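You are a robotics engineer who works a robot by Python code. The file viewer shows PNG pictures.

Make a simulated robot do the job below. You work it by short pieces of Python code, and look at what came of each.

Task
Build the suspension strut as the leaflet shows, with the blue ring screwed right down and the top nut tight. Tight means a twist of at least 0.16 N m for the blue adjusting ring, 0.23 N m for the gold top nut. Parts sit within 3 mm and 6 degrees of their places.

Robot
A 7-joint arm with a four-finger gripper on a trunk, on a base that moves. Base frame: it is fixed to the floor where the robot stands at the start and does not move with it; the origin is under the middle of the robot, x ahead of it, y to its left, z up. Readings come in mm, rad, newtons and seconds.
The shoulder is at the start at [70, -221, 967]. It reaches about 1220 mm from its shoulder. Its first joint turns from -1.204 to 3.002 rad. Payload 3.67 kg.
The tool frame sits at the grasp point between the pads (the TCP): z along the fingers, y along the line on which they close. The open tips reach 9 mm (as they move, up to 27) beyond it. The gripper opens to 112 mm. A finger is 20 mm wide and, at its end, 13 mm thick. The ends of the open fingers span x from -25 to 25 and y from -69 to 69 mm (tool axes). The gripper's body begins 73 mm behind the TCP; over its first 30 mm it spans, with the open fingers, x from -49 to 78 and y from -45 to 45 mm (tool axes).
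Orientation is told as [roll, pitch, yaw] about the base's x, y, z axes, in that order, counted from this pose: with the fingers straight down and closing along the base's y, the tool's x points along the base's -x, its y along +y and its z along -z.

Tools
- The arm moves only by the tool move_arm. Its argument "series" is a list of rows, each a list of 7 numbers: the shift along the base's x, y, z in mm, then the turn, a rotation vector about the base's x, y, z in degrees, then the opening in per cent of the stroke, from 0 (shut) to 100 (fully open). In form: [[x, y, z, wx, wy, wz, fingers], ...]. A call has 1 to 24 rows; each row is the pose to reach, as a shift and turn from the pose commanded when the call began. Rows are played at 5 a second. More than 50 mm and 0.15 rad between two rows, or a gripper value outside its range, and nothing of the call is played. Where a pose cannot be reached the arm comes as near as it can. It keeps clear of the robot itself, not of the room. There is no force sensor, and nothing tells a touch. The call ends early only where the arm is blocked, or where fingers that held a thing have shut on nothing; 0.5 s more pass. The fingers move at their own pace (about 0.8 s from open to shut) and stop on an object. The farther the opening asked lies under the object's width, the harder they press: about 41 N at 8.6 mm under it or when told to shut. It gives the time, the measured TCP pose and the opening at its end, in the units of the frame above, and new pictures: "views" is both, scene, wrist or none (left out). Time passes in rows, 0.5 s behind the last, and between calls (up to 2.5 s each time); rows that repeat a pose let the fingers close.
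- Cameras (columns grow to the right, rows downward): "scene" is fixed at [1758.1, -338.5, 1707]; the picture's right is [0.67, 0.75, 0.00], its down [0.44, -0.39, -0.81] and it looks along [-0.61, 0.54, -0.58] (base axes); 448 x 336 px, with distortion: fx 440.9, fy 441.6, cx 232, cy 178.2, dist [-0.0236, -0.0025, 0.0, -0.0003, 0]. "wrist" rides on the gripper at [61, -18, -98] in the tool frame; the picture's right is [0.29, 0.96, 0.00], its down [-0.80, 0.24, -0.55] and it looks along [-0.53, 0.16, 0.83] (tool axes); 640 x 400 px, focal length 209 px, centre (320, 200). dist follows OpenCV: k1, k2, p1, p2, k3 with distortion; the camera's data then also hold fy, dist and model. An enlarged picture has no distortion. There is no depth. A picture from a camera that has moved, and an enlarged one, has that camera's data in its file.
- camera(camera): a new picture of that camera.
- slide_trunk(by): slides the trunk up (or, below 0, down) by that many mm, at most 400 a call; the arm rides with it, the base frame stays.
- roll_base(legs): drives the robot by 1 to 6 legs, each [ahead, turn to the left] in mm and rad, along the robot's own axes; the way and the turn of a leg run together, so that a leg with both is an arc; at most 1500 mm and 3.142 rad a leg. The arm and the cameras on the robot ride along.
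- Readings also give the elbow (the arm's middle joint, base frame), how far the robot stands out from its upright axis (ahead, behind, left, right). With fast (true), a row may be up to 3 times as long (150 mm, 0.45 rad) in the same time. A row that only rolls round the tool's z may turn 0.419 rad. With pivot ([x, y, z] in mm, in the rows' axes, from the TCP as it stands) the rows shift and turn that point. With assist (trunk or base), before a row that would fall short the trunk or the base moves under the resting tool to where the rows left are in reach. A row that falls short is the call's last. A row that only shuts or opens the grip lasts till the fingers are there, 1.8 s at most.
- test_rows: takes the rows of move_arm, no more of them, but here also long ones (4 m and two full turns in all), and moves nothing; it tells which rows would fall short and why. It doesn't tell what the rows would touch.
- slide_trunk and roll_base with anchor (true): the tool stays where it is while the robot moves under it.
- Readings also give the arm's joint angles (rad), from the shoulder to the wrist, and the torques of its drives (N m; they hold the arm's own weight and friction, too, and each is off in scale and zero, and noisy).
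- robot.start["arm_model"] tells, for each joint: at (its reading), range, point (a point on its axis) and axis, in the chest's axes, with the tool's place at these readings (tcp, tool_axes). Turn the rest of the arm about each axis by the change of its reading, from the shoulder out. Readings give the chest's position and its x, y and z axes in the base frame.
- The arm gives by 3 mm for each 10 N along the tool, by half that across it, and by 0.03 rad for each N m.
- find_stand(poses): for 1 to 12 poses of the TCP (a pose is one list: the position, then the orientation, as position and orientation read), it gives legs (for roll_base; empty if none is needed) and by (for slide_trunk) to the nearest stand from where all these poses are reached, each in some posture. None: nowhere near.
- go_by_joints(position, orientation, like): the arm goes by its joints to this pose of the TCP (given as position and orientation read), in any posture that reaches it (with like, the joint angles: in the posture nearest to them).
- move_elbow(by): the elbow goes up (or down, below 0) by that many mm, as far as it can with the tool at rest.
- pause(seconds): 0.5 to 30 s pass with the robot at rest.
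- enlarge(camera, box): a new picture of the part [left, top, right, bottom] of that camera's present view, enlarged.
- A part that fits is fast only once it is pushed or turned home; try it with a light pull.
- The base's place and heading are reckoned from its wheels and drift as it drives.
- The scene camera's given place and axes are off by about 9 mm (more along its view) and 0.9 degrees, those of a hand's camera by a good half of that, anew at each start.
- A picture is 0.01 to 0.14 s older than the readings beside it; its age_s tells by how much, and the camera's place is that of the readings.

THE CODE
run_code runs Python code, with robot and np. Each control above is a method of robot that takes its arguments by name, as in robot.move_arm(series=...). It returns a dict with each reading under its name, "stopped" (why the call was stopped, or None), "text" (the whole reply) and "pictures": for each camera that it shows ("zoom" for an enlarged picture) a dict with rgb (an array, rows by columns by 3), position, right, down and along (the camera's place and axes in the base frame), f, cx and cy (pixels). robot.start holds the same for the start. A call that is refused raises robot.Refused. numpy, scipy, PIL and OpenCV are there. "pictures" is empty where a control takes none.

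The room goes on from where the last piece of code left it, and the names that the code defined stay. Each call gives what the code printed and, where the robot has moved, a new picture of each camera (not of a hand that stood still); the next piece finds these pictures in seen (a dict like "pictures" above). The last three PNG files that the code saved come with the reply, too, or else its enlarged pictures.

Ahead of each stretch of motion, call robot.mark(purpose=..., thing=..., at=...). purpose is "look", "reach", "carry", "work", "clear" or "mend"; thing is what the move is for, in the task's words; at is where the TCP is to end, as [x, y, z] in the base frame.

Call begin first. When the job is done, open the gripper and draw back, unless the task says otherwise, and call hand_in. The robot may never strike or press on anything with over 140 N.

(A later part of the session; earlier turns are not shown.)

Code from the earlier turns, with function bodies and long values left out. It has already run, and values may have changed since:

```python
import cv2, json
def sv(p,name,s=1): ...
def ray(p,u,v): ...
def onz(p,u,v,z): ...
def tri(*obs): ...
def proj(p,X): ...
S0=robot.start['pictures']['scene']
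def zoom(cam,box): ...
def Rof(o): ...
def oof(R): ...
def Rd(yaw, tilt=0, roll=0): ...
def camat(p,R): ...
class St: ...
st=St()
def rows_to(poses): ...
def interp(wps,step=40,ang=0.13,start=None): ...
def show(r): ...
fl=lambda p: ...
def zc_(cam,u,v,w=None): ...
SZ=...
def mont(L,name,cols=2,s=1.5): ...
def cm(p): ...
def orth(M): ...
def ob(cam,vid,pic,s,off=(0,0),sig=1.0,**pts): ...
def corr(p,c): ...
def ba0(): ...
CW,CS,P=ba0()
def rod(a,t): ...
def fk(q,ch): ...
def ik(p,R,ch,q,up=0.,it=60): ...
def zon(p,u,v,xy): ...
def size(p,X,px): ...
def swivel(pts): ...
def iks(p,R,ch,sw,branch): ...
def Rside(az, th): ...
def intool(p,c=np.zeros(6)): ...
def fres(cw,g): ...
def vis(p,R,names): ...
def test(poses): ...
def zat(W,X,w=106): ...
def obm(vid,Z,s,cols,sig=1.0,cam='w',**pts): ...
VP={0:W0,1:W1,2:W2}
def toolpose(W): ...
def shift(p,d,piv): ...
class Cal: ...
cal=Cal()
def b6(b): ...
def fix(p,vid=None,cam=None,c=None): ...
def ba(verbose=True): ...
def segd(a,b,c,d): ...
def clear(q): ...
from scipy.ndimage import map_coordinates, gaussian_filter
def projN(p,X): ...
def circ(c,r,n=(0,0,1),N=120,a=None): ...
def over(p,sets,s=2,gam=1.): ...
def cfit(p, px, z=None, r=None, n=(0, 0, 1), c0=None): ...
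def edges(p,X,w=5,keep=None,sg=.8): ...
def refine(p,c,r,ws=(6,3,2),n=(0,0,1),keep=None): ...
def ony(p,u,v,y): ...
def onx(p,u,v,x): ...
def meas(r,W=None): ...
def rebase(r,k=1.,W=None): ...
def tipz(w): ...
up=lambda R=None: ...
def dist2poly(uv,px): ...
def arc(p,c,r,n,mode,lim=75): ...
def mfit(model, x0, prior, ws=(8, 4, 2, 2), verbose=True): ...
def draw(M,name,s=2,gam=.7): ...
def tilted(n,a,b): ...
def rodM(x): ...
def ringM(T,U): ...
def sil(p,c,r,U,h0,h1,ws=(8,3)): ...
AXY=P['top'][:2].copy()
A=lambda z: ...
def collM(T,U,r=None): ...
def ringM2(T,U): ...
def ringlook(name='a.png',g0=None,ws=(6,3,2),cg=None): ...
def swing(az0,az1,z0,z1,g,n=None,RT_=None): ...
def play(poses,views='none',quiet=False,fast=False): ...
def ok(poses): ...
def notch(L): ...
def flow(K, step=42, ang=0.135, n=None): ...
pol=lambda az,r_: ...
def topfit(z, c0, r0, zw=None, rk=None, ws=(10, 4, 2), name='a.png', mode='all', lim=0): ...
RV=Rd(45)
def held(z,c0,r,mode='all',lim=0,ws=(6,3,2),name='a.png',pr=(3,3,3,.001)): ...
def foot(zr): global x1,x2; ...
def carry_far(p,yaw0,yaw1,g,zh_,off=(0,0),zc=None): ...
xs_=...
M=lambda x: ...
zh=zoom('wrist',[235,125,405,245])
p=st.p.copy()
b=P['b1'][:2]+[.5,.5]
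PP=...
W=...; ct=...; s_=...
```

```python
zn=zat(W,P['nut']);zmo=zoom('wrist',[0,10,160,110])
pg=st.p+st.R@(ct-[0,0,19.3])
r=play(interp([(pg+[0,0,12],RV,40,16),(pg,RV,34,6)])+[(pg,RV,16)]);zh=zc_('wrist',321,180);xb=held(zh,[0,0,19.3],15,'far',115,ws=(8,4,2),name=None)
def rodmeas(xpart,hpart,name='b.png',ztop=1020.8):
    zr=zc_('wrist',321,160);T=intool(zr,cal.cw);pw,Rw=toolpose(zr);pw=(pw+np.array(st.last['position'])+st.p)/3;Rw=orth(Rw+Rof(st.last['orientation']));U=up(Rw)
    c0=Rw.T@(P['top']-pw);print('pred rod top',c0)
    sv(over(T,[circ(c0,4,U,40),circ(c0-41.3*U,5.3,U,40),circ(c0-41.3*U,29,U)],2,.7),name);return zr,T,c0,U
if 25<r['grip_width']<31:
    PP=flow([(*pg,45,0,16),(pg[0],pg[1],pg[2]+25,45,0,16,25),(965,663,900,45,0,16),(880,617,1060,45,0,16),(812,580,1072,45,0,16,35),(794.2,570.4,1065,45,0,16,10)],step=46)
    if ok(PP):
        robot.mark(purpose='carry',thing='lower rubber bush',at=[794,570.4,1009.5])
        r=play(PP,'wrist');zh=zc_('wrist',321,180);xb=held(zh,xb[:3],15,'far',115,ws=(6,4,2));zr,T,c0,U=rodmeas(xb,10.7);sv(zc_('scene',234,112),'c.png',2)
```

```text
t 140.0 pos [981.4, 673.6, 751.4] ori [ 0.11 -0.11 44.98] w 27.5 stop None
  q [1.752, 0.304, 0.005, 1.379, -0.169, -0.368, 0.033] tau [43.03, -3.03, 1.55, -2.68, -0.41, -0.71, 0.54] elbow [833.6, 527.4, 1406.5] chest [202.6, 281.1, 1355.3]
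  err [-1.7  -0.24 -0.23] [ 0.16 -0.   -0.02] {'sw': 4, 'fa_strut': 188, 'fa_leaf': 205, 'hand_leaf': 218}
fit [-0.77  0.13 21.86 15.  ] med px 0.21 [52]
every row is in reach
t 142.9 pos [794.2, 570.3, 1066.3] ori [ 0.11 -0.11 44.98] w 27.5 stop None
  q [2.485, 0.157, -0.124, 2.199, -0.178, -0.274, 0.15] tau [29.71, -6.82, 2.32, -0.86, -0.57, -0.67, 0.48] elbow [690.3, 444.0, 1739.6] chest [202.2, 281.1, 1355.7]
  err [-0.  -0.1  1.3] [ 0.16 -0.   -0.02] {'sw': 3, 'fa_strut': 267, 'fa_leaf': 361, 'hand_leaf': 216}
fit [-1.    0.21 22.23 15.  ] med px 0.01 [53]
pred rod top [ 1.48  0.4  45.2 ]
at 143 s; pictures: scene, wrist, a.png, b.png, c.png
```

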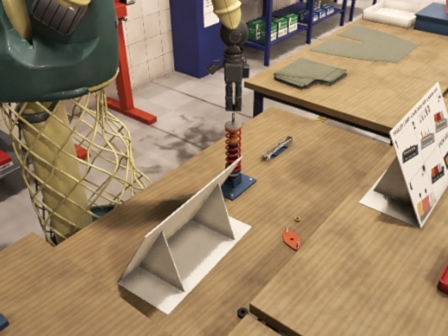

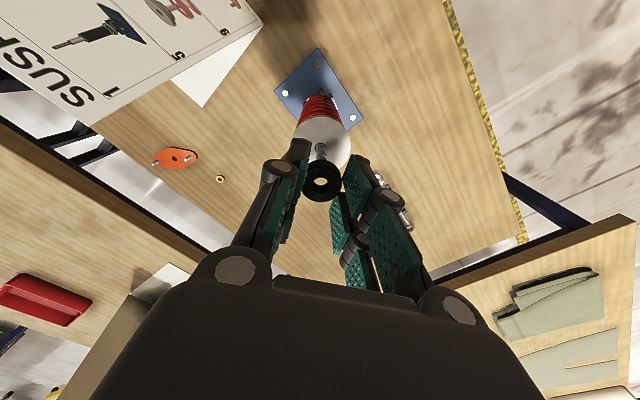

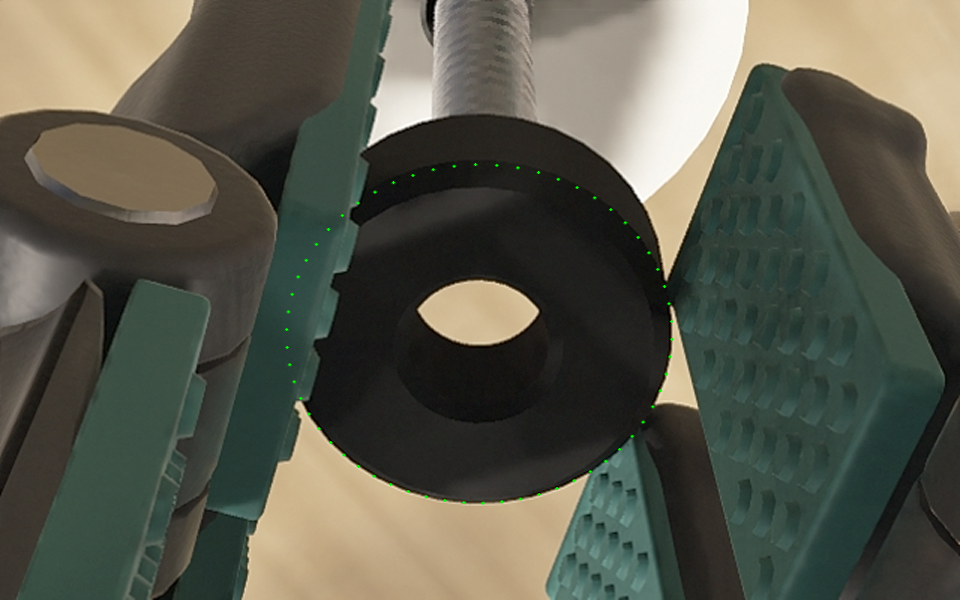

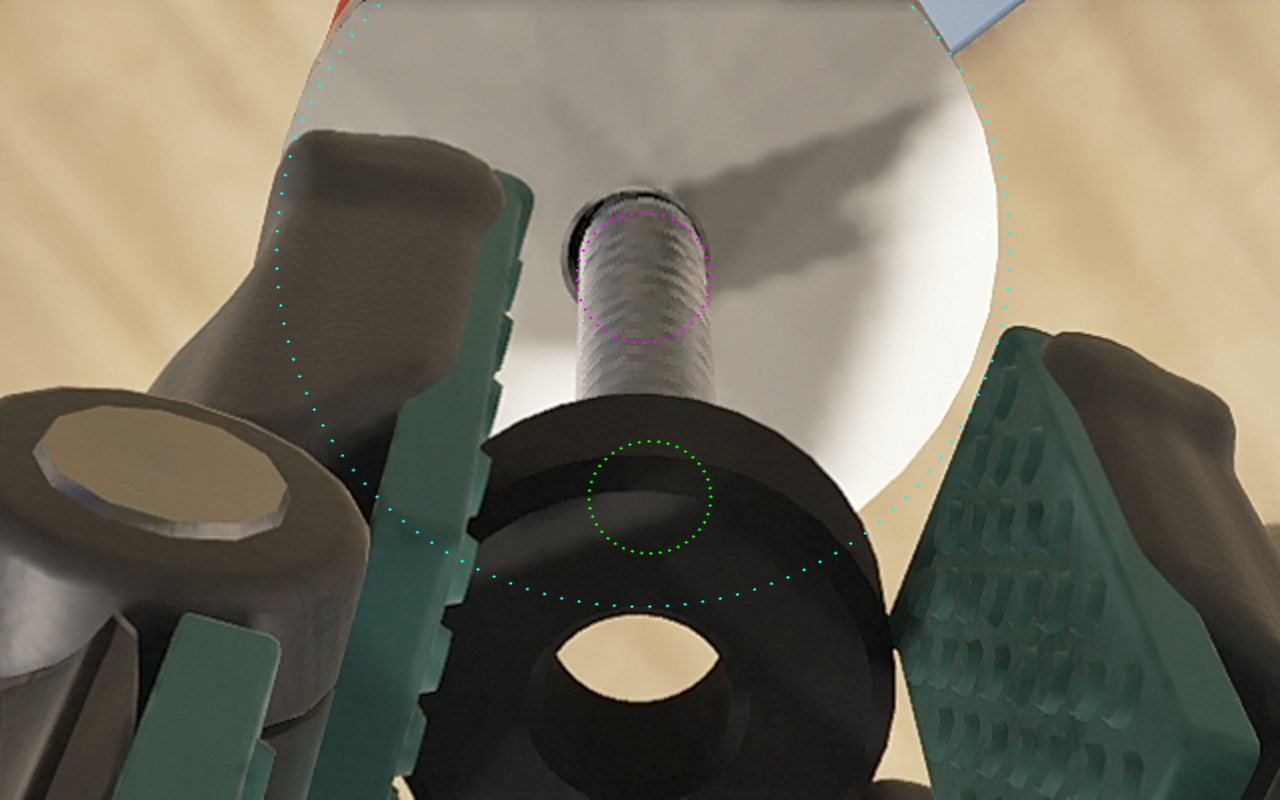

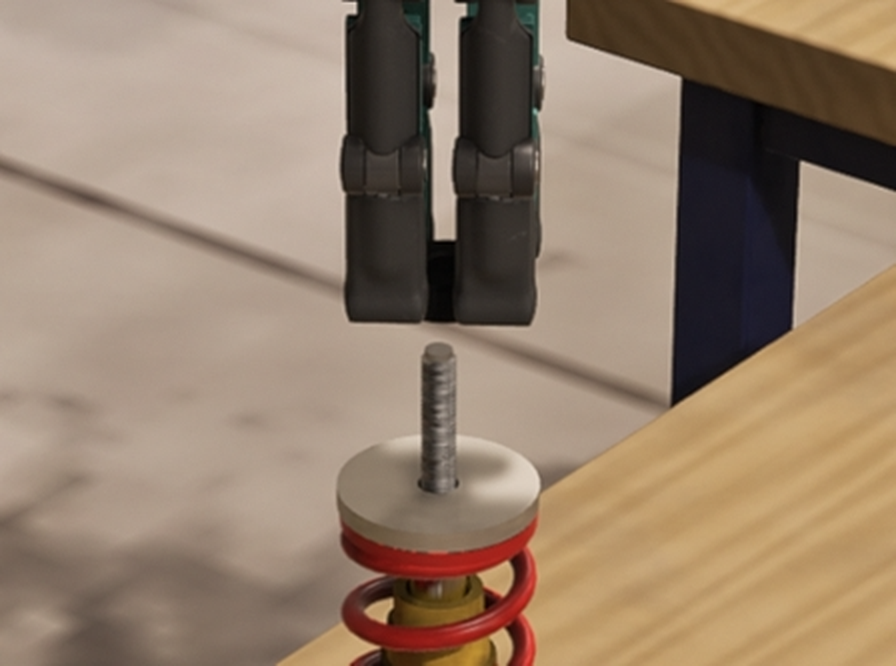

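```python
def seatfit(name='a.png'):
    z=zoom('wrist',[260,100,385,178]);T=intool(z,cal.cw);pw,Rw=toolpose(z);U=up(orth(Rw+Rof(st.last['orientation'])))
    M=lambda x:[(T,x[:3],29,U,'near',120)];x=mfit(M,Rw.T@(A(979.3)-pw)+[.5,-.5,0],[3,3,3],ws=(6,3,2,1.5));draw(M(x),name,1.5);print('seat world',pw+Rw@x,'by cmd',st.p+st.R@x);return x,T,U
xse,T2,U=seatfit()
c,D,sd=sil(T,c0,5,U,-38,-24,(5,3));print(c,D,sd)
def lateral(c,T,x): 
    o=T['position'];return o[1]+(c[1]-o[1])*(x-o[0])/(c[0]-o[0])
print('rod y at x=1.8',lateral(c,T,1.8))
def scene_fingers(name='c.png',w=None):
    s=zc_('scene',234,112);S=fix(s);return s,S
s_,S=scene_fingers();g=s_['rgb'].astype(float).mean(2)
for row in(150,154):
    pr=gaussian_filter(g[row-1:row+2].mean(0),.6);d=np.diff(pr);idx=[i for i in range(160,285) if abs(d[i])>6 and abs(d[i])>=abs(d[i-1]) and abs(d[i])>=abs(d[i+1])];print(row,[(i+1,round(d[i])) for i in idx])
print([proj(S,np.r_[AXY,st.p[2]]+st.R@[x,y,22]).round(1) for x in(25,-25) for y in(-14,-25)])
```

```text
fit [ 1.85 -0.39 89.41] med px 0.22 [68]
seat world [793.19 569.08 977.28] by cmd [793.17 568.82 975.59]
[ 0.52  0.53 45.2 ] 70.65162277786776 [0.02 0.13]
rod y at x=1.8 0.10381790831196724
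150 [(172, -51), (175, 6), (214, -18), (226, 7), (230, 7), (268, 45)]
154 [(173, -60), (214, -17), (227, 10), (268, 51)]
[array([172.6, 152.2]), array([171.3, 161.4]), array([263.1, 154.4]), array([262.5, 163.6])]
at 143 s; pictures: a.png
```

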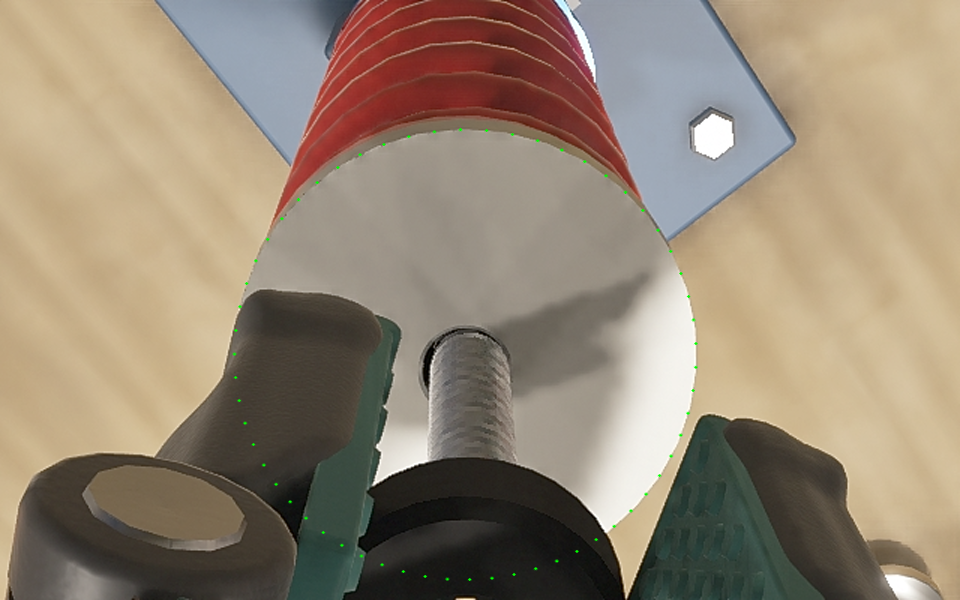

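```python
p=st.p+RV@[1.5,.25,0]
r=play(interp([(p+[0,0,-6],RV,None),(p+[0,0,-12],RV,None,3),(p+[0,0,-21],RV,None,1.9)]))
zh=zc_('wrist',321,175);xb2=held(zh,xb[:3],15,'far',115,ws=(6,4,2));print(toolpose(zh)[0]-st.p);sv(zc_('scene',234,112),'c.png',2)
```

```text
t 144.8 pos [793.1, 568.2, 1044.6] ori [ 0.11  0.   44.98] w 27.5 stop None
  q [2.442, 0.159, -0.122, 2.196, -0.178, -0.236, 0.15] tau [30.86, -6.29, 1.7, -0.22, -0.44, -0.64, 0.5] elbow [700.7, 451.6, 1720.1] chest [202.3, 281.3, 1355.6]
  err [ 0.14 -1.32  0.6 ] [ 0.08  0.08 -0.02] {'sw': 2, 'fa_strut': 245, 'fa_leaf': 344, 'hand_leaf': 209}
fit [-0.96  0.19 22.18 15.  ] med px 0.2 [53]
[-0.23 -0.44  0.38]
at 145 s; pictures: scene, wrist, a.png, c.png
```

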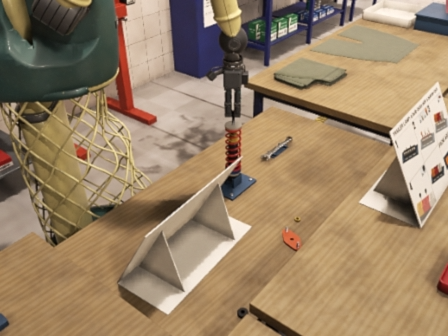

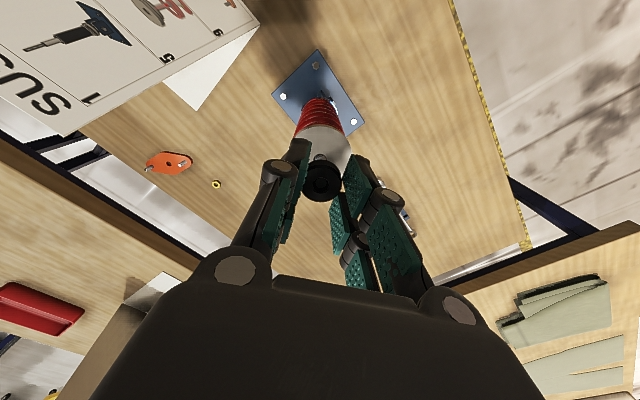

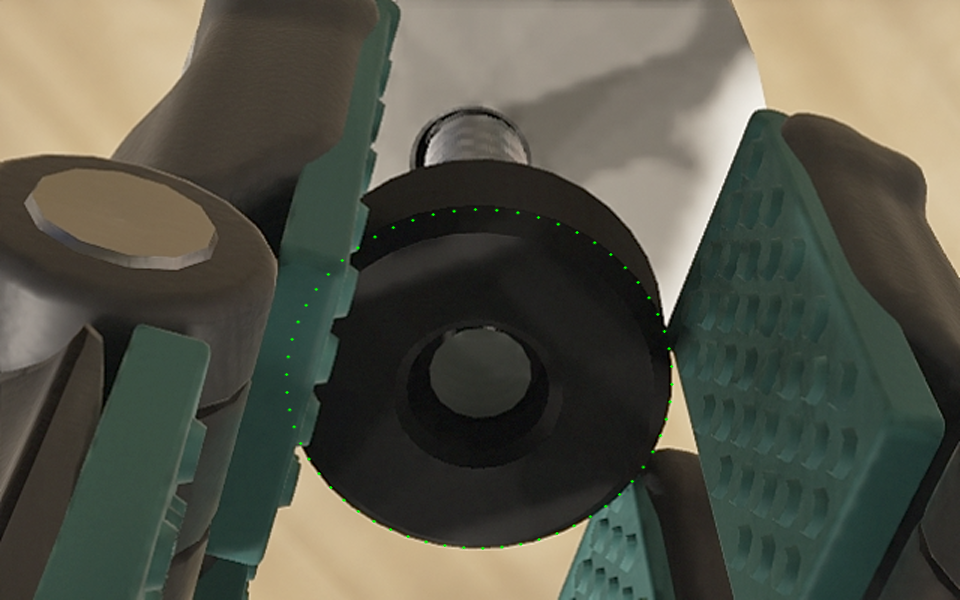

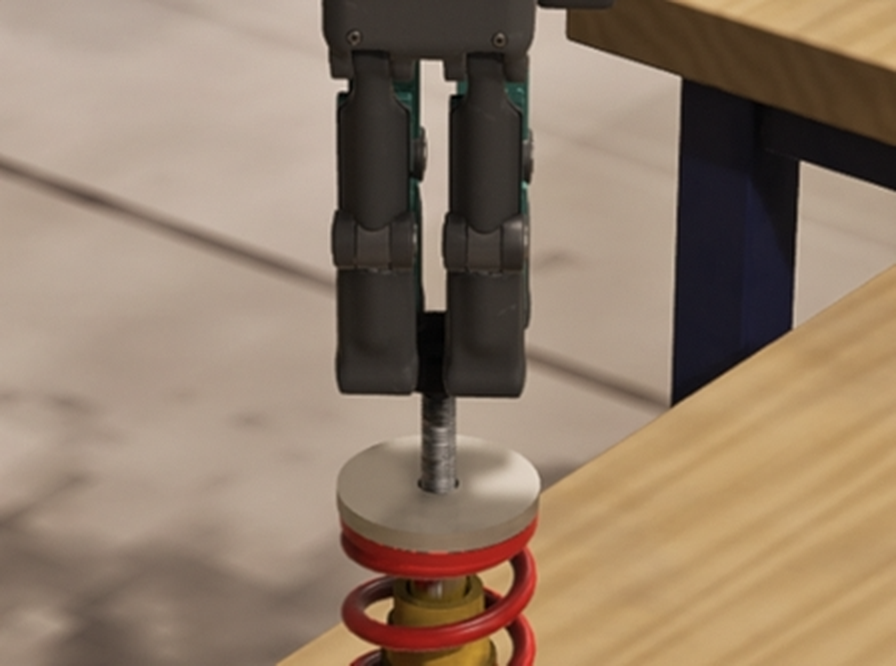

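```python
p=st.p+RV@[-.7,0,0]
r=play(interp([((p[0],p[1],1014),RV,None,10),((p[0],p[1],1007.5),RV,None,3.3)]))
zh=zc_('wrist',321,180);xb2=held(zh,xb[:3],15,'far',115,ws=(4,2),name=None);print(toolpose(zh)[0]-st.p)
sv(np.hstack([cv2.resize(zh['rgb'],(640,400)),cv2.resize(zc_('scene',234,112)['rgb'],(538,400))]),'a.png')
az=lambda v:np.degrees(np.arctan2(v[1],v[0]))
AZP=az(P['boltB']+P['boltD']-P['boltA']-P['boltC']);print('plate',AZP,az(P['boltC']+P['boltD']-P['boltA']-P['boltB']),'mount',az(P['studA']-P['studB']),np.linalg.norm(P['studA']-P['studB']))
S=fix(S0);Sb=fix(SZ['b2']);sets=[]
for h in(800,850,900,950):
    a=onz(Sb,396/1.5,208/1.5,h);b=onz(S,375,167,h);c=onz(Sb,372/1.5,305/1.5,h);d=onz(S,35,232,h);print(h,a,b,c,d);sets.append(np.r_[np.linspace(a,b,60),np.linspace(c,d,60)])
sv(over(fix(VP[11]),sets,2),'b.png');sv(over(fix(VP[12]),sets,2),'c.png')
```

```text
t 146.3 pos [793.8, 569.5, 1010.0] ori [-0.06 -0.17 44.86] w 27.5 stop None
  q [2.367, 0.159, -0.119, 2.176, -0.176, -0.178, 0.152] tau [29.38, -6.24, -0.41, 2.38, -0.56, -0.79, 0.53] elbow [715.5, 477.2, 1698.3] chest [201.3, 280.4, 1356.0]
  err [ 0.34 -0.51  2.5 ] [ 0.08 -0.16 -0.14] {'sw': 2, 'fa_strut': 210, 'fa_leaf': 315, 'hand_leaf': 197}
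fit [-0.78  0.14 21.91 15.  ] med px 0.21 [49]
[ 0.25 -0.35  2.85]
plate 100.09118710317551 10.259982250574378 mount 159.6584988240222 75.73892918689681
800 [1264.84  198.35  800.  ] [1133.22  960.91  800.  ] [1284.12  170.47  800.  ] [ 641.69 -100.25  800.  ]
850 [1292.42  170.02  850.  ] [1168.05  890.57  850.  ] [1310.64  143.68  850.  ] [ 703.6  -112.12  850.  ]
900 [1320.   141.7  900. ] [1202.88  820.23  900.  ] [1337.15  116.89  900.  ] [ 765.51 -123.99  900.  ]
950 [1347.57  113.37  950.  ] [1237.71  749.89  950.  ] [1363.67   90.1   950.  ] [ 827.43 -135.86  950.  ]
at 146 s; pictures: scene, wrist, a.png, b.png, c.png
```

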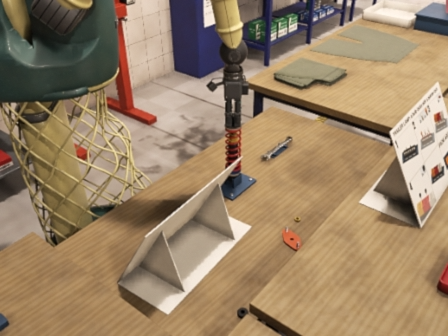

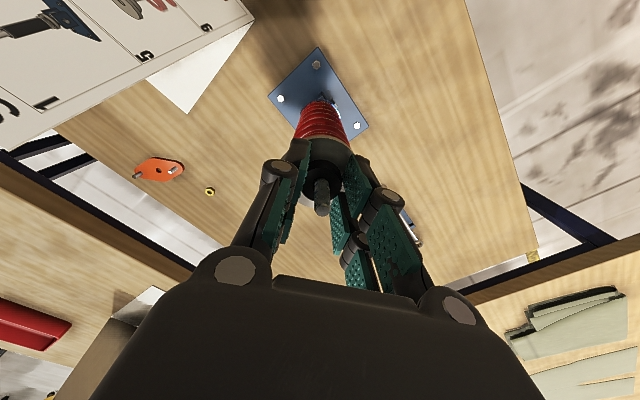

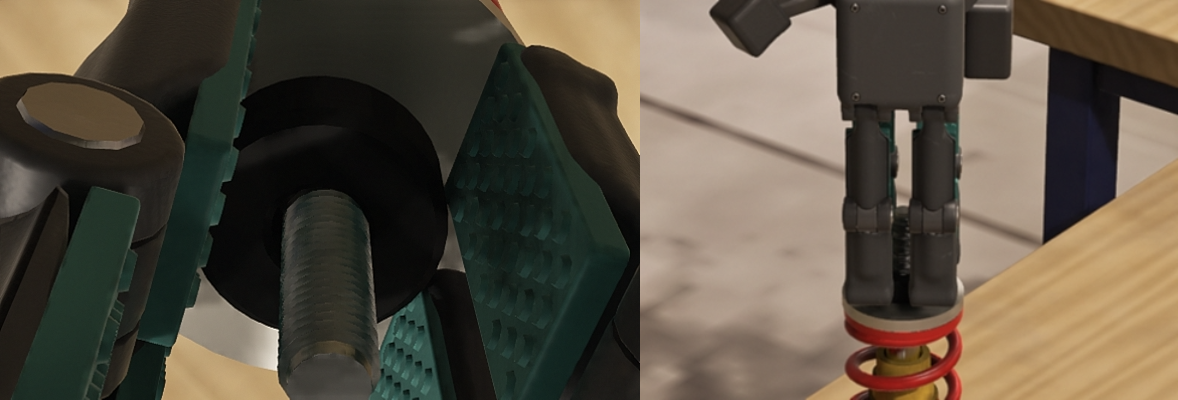

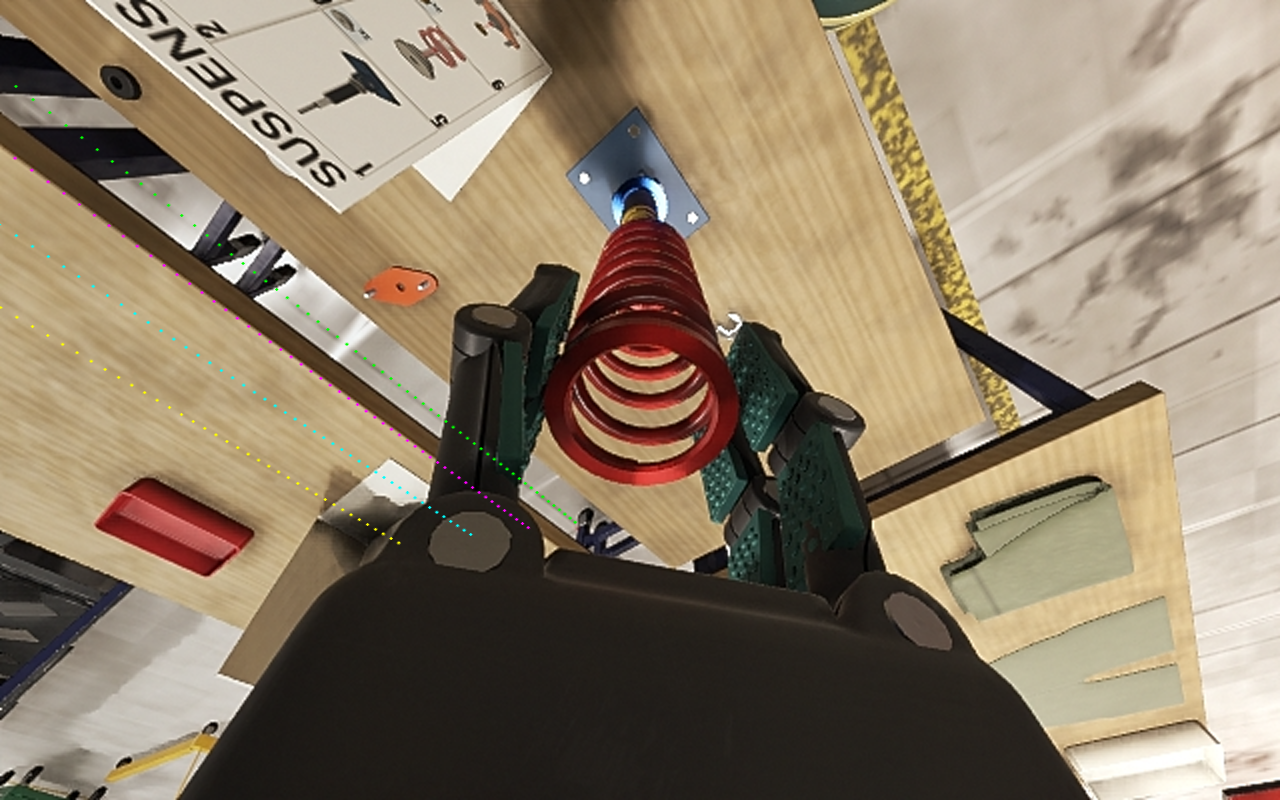

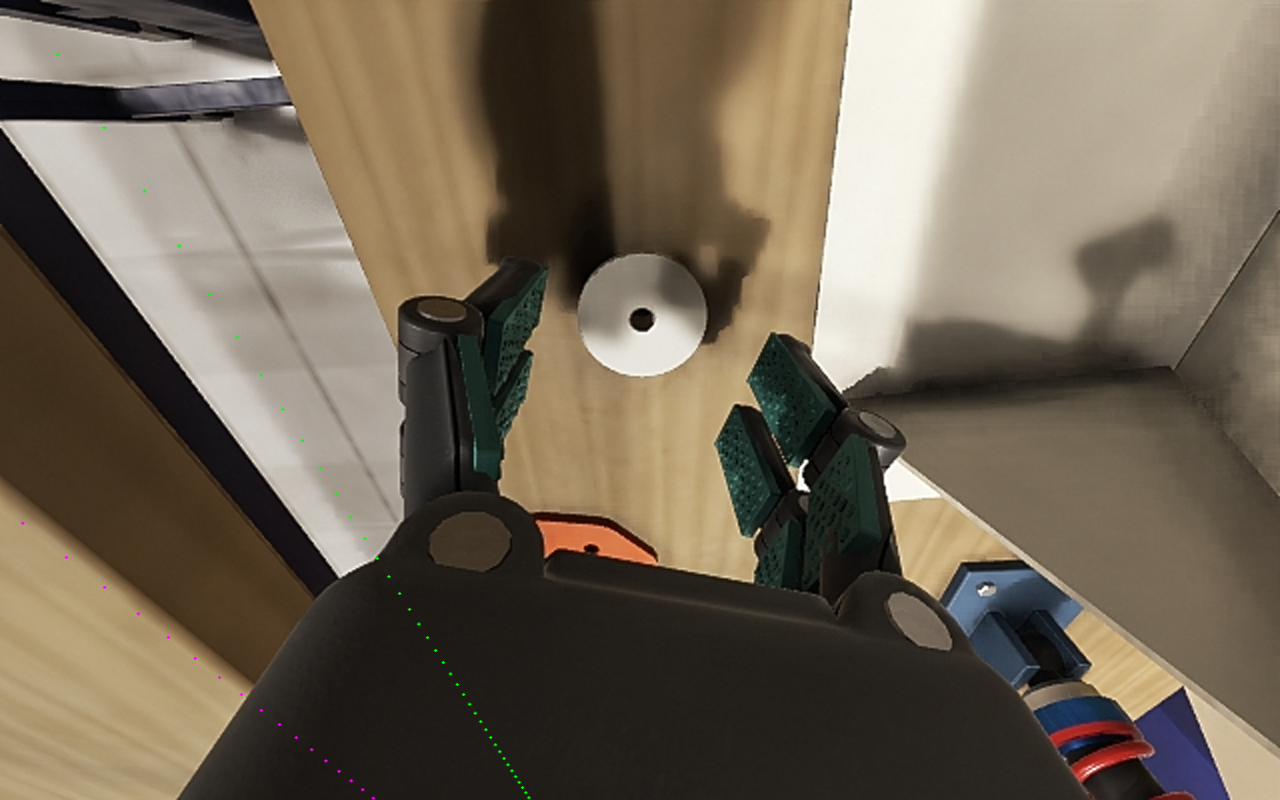

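```python
p=st.p+[0,0,2];b=P['mount'][:2]+[.5,.7];YM=-20.3
PP=flow([(*p,45,0,38),(p[0],p[1],1052,45,0,42),(840,566,1072,38,0,50),(1040,535,1062,-2,0,62),(*(b+[-12,3]),970,-17,0,64),(*b,860,YM,0,64),(*b,805,YM,0,64,19)],step=46)
if ok(PP):
    robot.mark(purpose='clear',thing='lower rubber bush',at=list(PP[1][0]))
    r=play([(st.p,RV,38)]+PP[:1],quiet=True)
    robot.mark(purpose='reach',thing='orange top mount',at=[*b,748])
    r=play(PP[1:],'wrist');W=r['pictures']['wrist'];print(toolpose(W)[0]-st.p)
    z=zat(W,P['mount'],230);a=fix(z);sv(over(a,[circ(P['mount'],5.5,N=30),circ(P['studA'],3.2,N=20),circ(P['studB'],3.2,N=20),circ(P['mount'],27)],2),'a.png');sv(zoom('scene',[220,110,380,260]),'b.png',2)
```

```text
every row is in reach
t 152.2 pos [1136.7, 514.5, 802.4] ori [ -0.23  -0.11 -20.34] w 70.1 stop None
  q [1.81, 0.473, -0.222, 1.295, 0.225, -0.501, 0.604] tau [40.95, -7.25, -0.74, -3.78, -0.51, -0.5, 0.55] elbow [883.3, 443.4, 1429.3] chest [203.0, 281.8, 1355.4]
  err [ 1.4   1.56 -2.6 ] [-0.25 -0.03 -0.04] {'sw': -7, 'fa_strut': 315, 'fa_leaf': 181, 'hand_leaf': 186}
[-0.    1.46 -2.82]
at 152 s; pictures: scene, wrist, a.png, b.png
```

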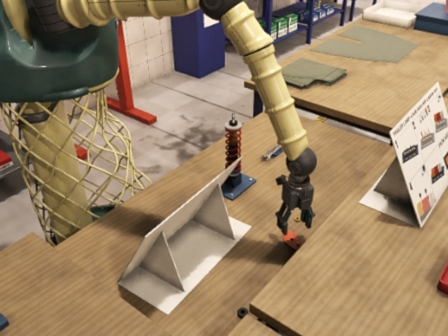

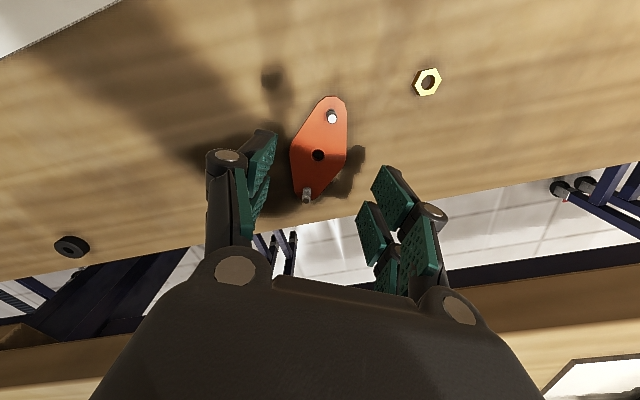

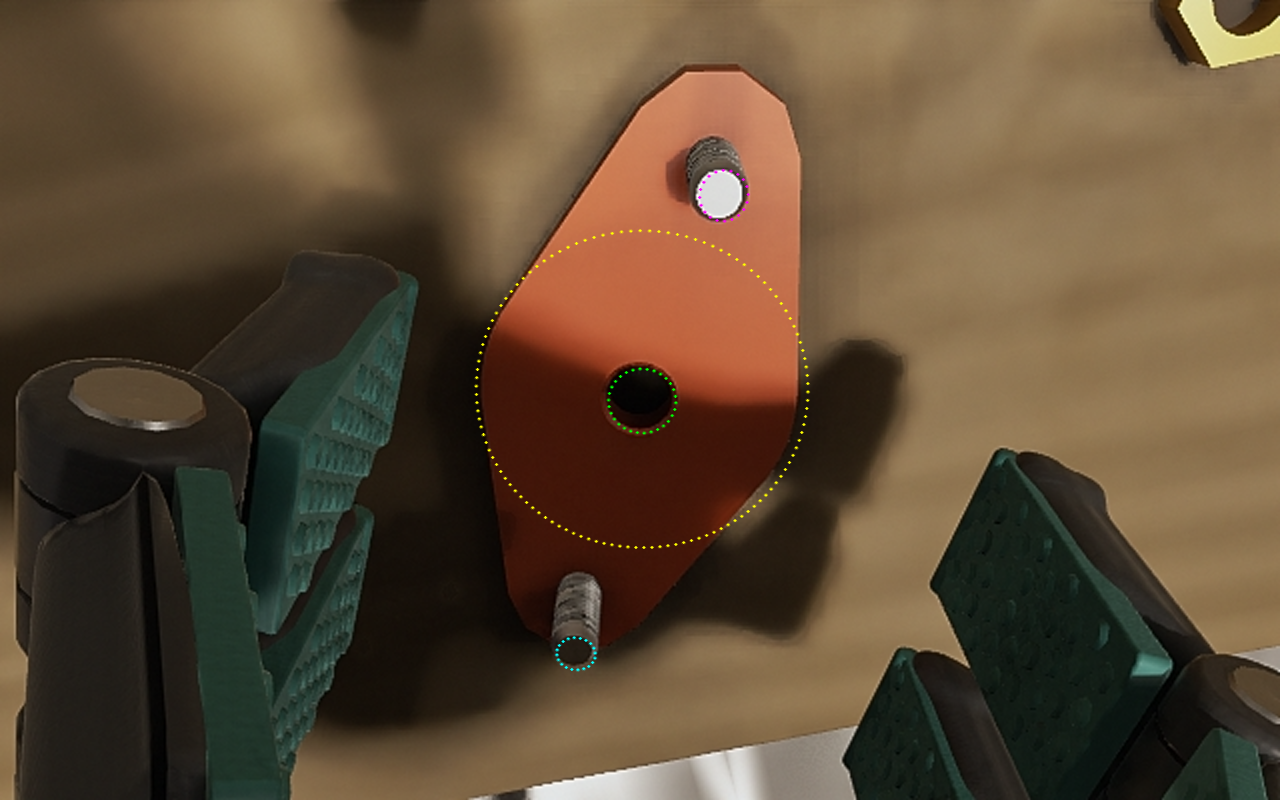

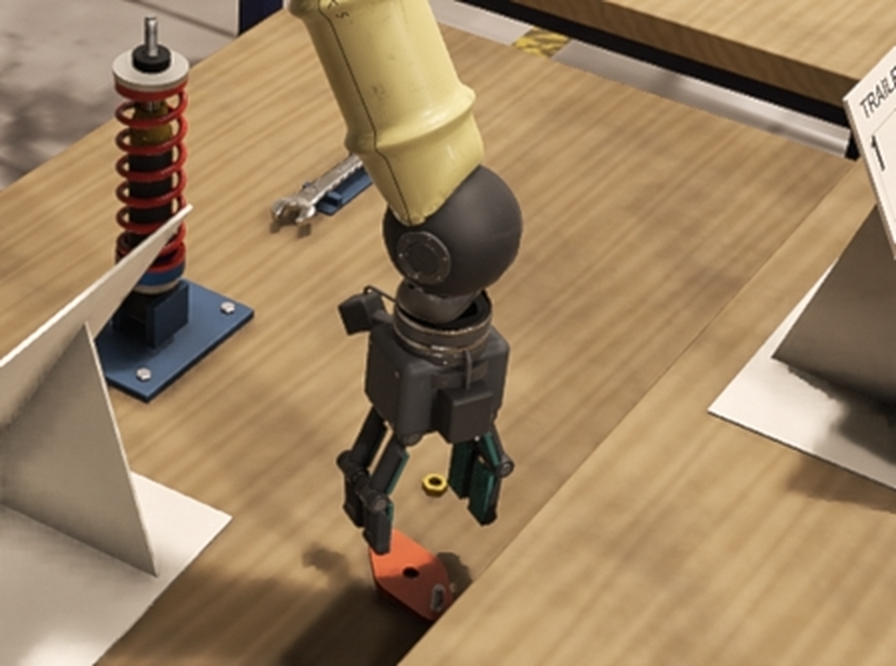

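```python
znut=zat(W,P['nut']);zb2=zat(W,P['b2']);Wm=W
def mountM(T,U,r=26):
    def m(x):
        u=np.array([np.cos(np.radians(x[3])),np.sin(np.radians(x[3])),0]);n=tilted(U,x[4],x[5]);u=u-n*(u@n);u/=np.linalg.norm(u)
        return [(T,x[:3]+38*u+20*n,2.85,n,'all',0),(T,x[:3]-38*u+20*n,2.85,n,'near',90),(T,x[:3],x[6],n,'all',0)]
    return m
T=intool(z,cal.cw);pw,Rw=toolpose(z);U=up(Rw)
xm=mfit(mountM(T,U),[*(Rw.T@(P['mount']-pw)),0,0,0,6],[3,3,3,3,.01,.01,1],ws=(3,2,1.5));draw(mountM(T,U)(xm),'a.png',1.5)
RM=Rd(YM);pg=st.p+st.R@(xm[:3]-[0,0,21.5])
r=play(interp([(pg+[0,0,12],RM,60,20),(pg,RM,55,6)]))
zh=zoom('wrist',[200,95,440,245]);T=intool(zh,cal.cw);pw,Rw=toolpose(zh);U=up(Rw);print(pw-st.p)
xm=mfit(mountM(T,U),[*(Rw.T@(P['mount']-pw)),0,0,0,6],[3,3,3,3,.01,.01,1],ws=(5,3,2,1.5));draw(mountM(T,U)(xm),'b.png',2);sv(znut,'c.png',1.5)
```

```text
fit [-0.56 -2.35 74.97  0.04  0.    0.    5.49] med px 0.29 [120, 50, 120]
t 153.6 pos [1136.9, 509.7, 751.5] ori [ -0.06   0.   -20.23] w 61.5 stop None
  q [1.705, 0.489, -0.175, 1.216, 0.237, -0.489, 0.593] tau [41.01, -4.76, -1.11, -3.97, -0.38, -0.57, 0.47] elbow [890.5, 438.7, 1380.6] chest [203.2, 281.7, 1355.4]
  err [ 1.89 -0.84 -0.03] [-0.05  0.02  0.07] {'sw': -7, 'fa_strut': 296, 'fa_leaf': 157, 'hand_leaf': 186}
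[ 1.31 -1.04 -0.88]
fit [ 1.72  1.36 23.13  0.1   0.01  0.    5.48] med px 0.35 [118, 60, 110]
at 154 s; pictures: scene, wrist, a.png, b.png, c.png
```

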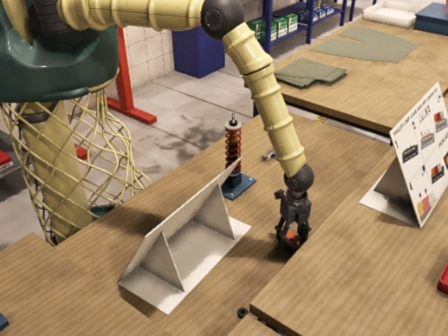

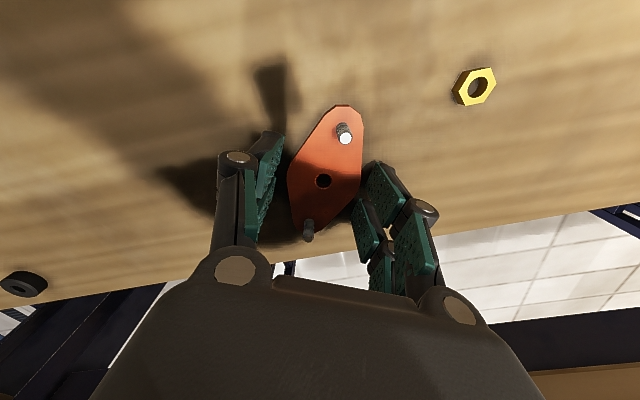

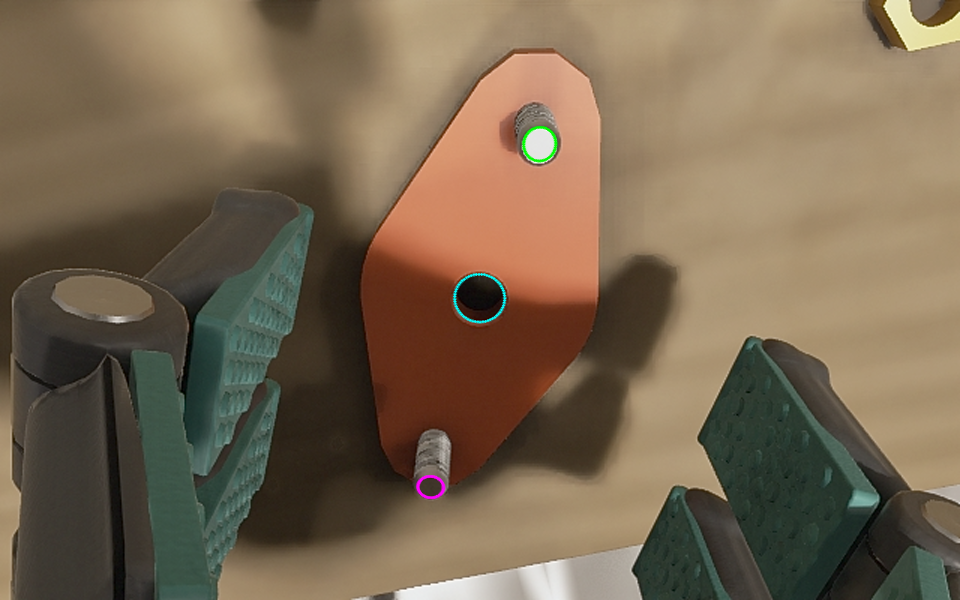

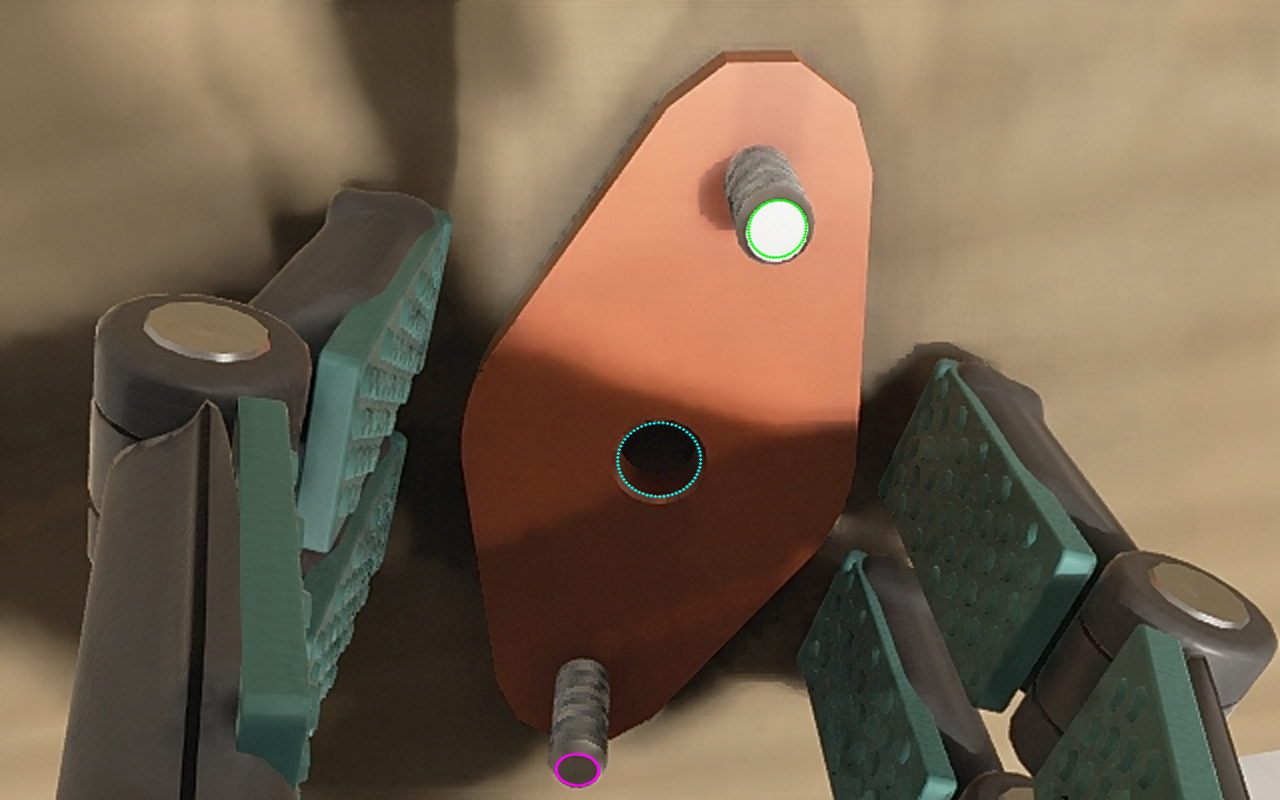

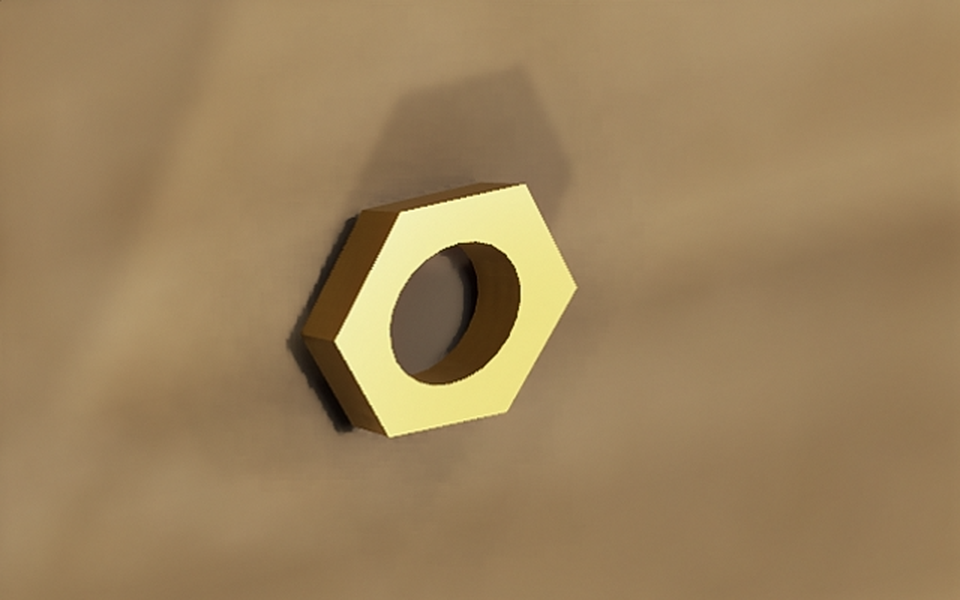

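```python
a=fix(znut);Cn=np.array([onz(a,u/1.5,v/1.5,729) for u,v in[(399,212),(526,184),(577,287),(507,412),(389,437),(335,340)]]);cn=Cn.mean(0);print(cn,np.linalg.norm(Cn-cn,axis=1),[round(az(c-cn)%60,1) for c in Cn]);AZN=np.mean([az(c-cn)%60 for c in Cn])
pg=st.p+st.R@(xm[:3]-[.3,0,20.4])
r=play([(pg,RM,55),(pg,RM,52),(pg,RM,36)])
zh=zoom('wrist',[200,100,440,250]);T=intool(zh,cal.cw);xm=mfit(mountM(T,[0,0,-1.]),[.3,0,20.4,0,0,0,5.5],[3,3,3,3,.01,.01,1],ws=(5,3,2,1.5))
if 48<r['grip_width']<54:
    YP=AZP-180+xm[3];PP=carry_far(pg,YM,YP,36,1056.5,off=(.4,.4),zc=1070)
    if ok(PP):
        robot.mark(purpose='carry',thing='orange top mount',at=[*AXY,1019])
        r=play(PP,'wrist');zh=zoom('wrist',[200,100,440,250]);T=intool(zh,cal.cw);print(toolpose(zh)[0]-st.p)
        xm=mfit(mountM(T,[0,0,-1.]),xm,[3,3,3,3,.01,.01,1],ws=(5,3,2,1.5));draw(mountM(T,[0,0,-1.])(xm),'a.png',2)
        zr=zoom('wrist',[235,50,405,156]);sv(over(fix(zr),[circ(A(979),29),np.array([P['bolt'+k] for k in 'ABCD'])],2,.7),'b.png');s_=zc_('scene',234,112);sv(s_,'c.png',2)
```

```text
[1081.43  598.77  729.  ] [9.82 9.71 9.76 9.79 9.73 9.73] [np.float64(38.9), np.float64(37.7), np.float64(38.2), np.float64(38.3), np.float64(38.2), np.float64(37.8)]
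t 154.6 pos [1136.0, 511.6, 749.2] ori [ -0.06   0.11 -20.23] w 50.7 stop None
  q [1.702, 0.487, -0.173, 1.213, 0.239, -0.49, 0.595] tau [40.4, -3.48, -1.68, -4.17, -0.56, -0.49, 0.6] elbow [888.0, 441.7, 1377.4] chest [202.9, 281.7, 1355.4]
  err [ 1.85 -0.71  0.4 ] [-0.01  0.13  0.07] {'sw': -7, 'fa_strut': 295, 'fa_leaf': 156, 'hand_leaf': 186}
fit [ 0.41 -0.24 21.08  0.2   0.01  0.    5.47] med px 0.27 [120, 60, 114]
every row is in reach
t 158.7 pos [793.1, 568.4, 1056.6] ori [ -0.17   0.11 -79.76] w 50.7 stop None
  q [2.419, -0.082, -0.269, 2.203, 0.784, -0.34, 1.442] tau [33.02, -1.41, -4.13, -0.26, -0.54, -0.61, 0.4] elbow [608.1, 529.7, 1721.6] chest [202.1, 280.6, 1354.8]
  err [-0.19 -1.51  0.1 ] [ 0.08  0.19 -0.05] {'sw': -14, 'fa_strut': 257, 'fa_leaf': 353, 'hand_leaf': 213}
[-1.5  -0.95  0.25]
fit [-0.32  0.35 23.37 -0.35  0.01  0.    5.66] med px 0.41 [112, 54, 102]
at 159 s; pictures: scene, wrist, a.png, b.png, c.png
```

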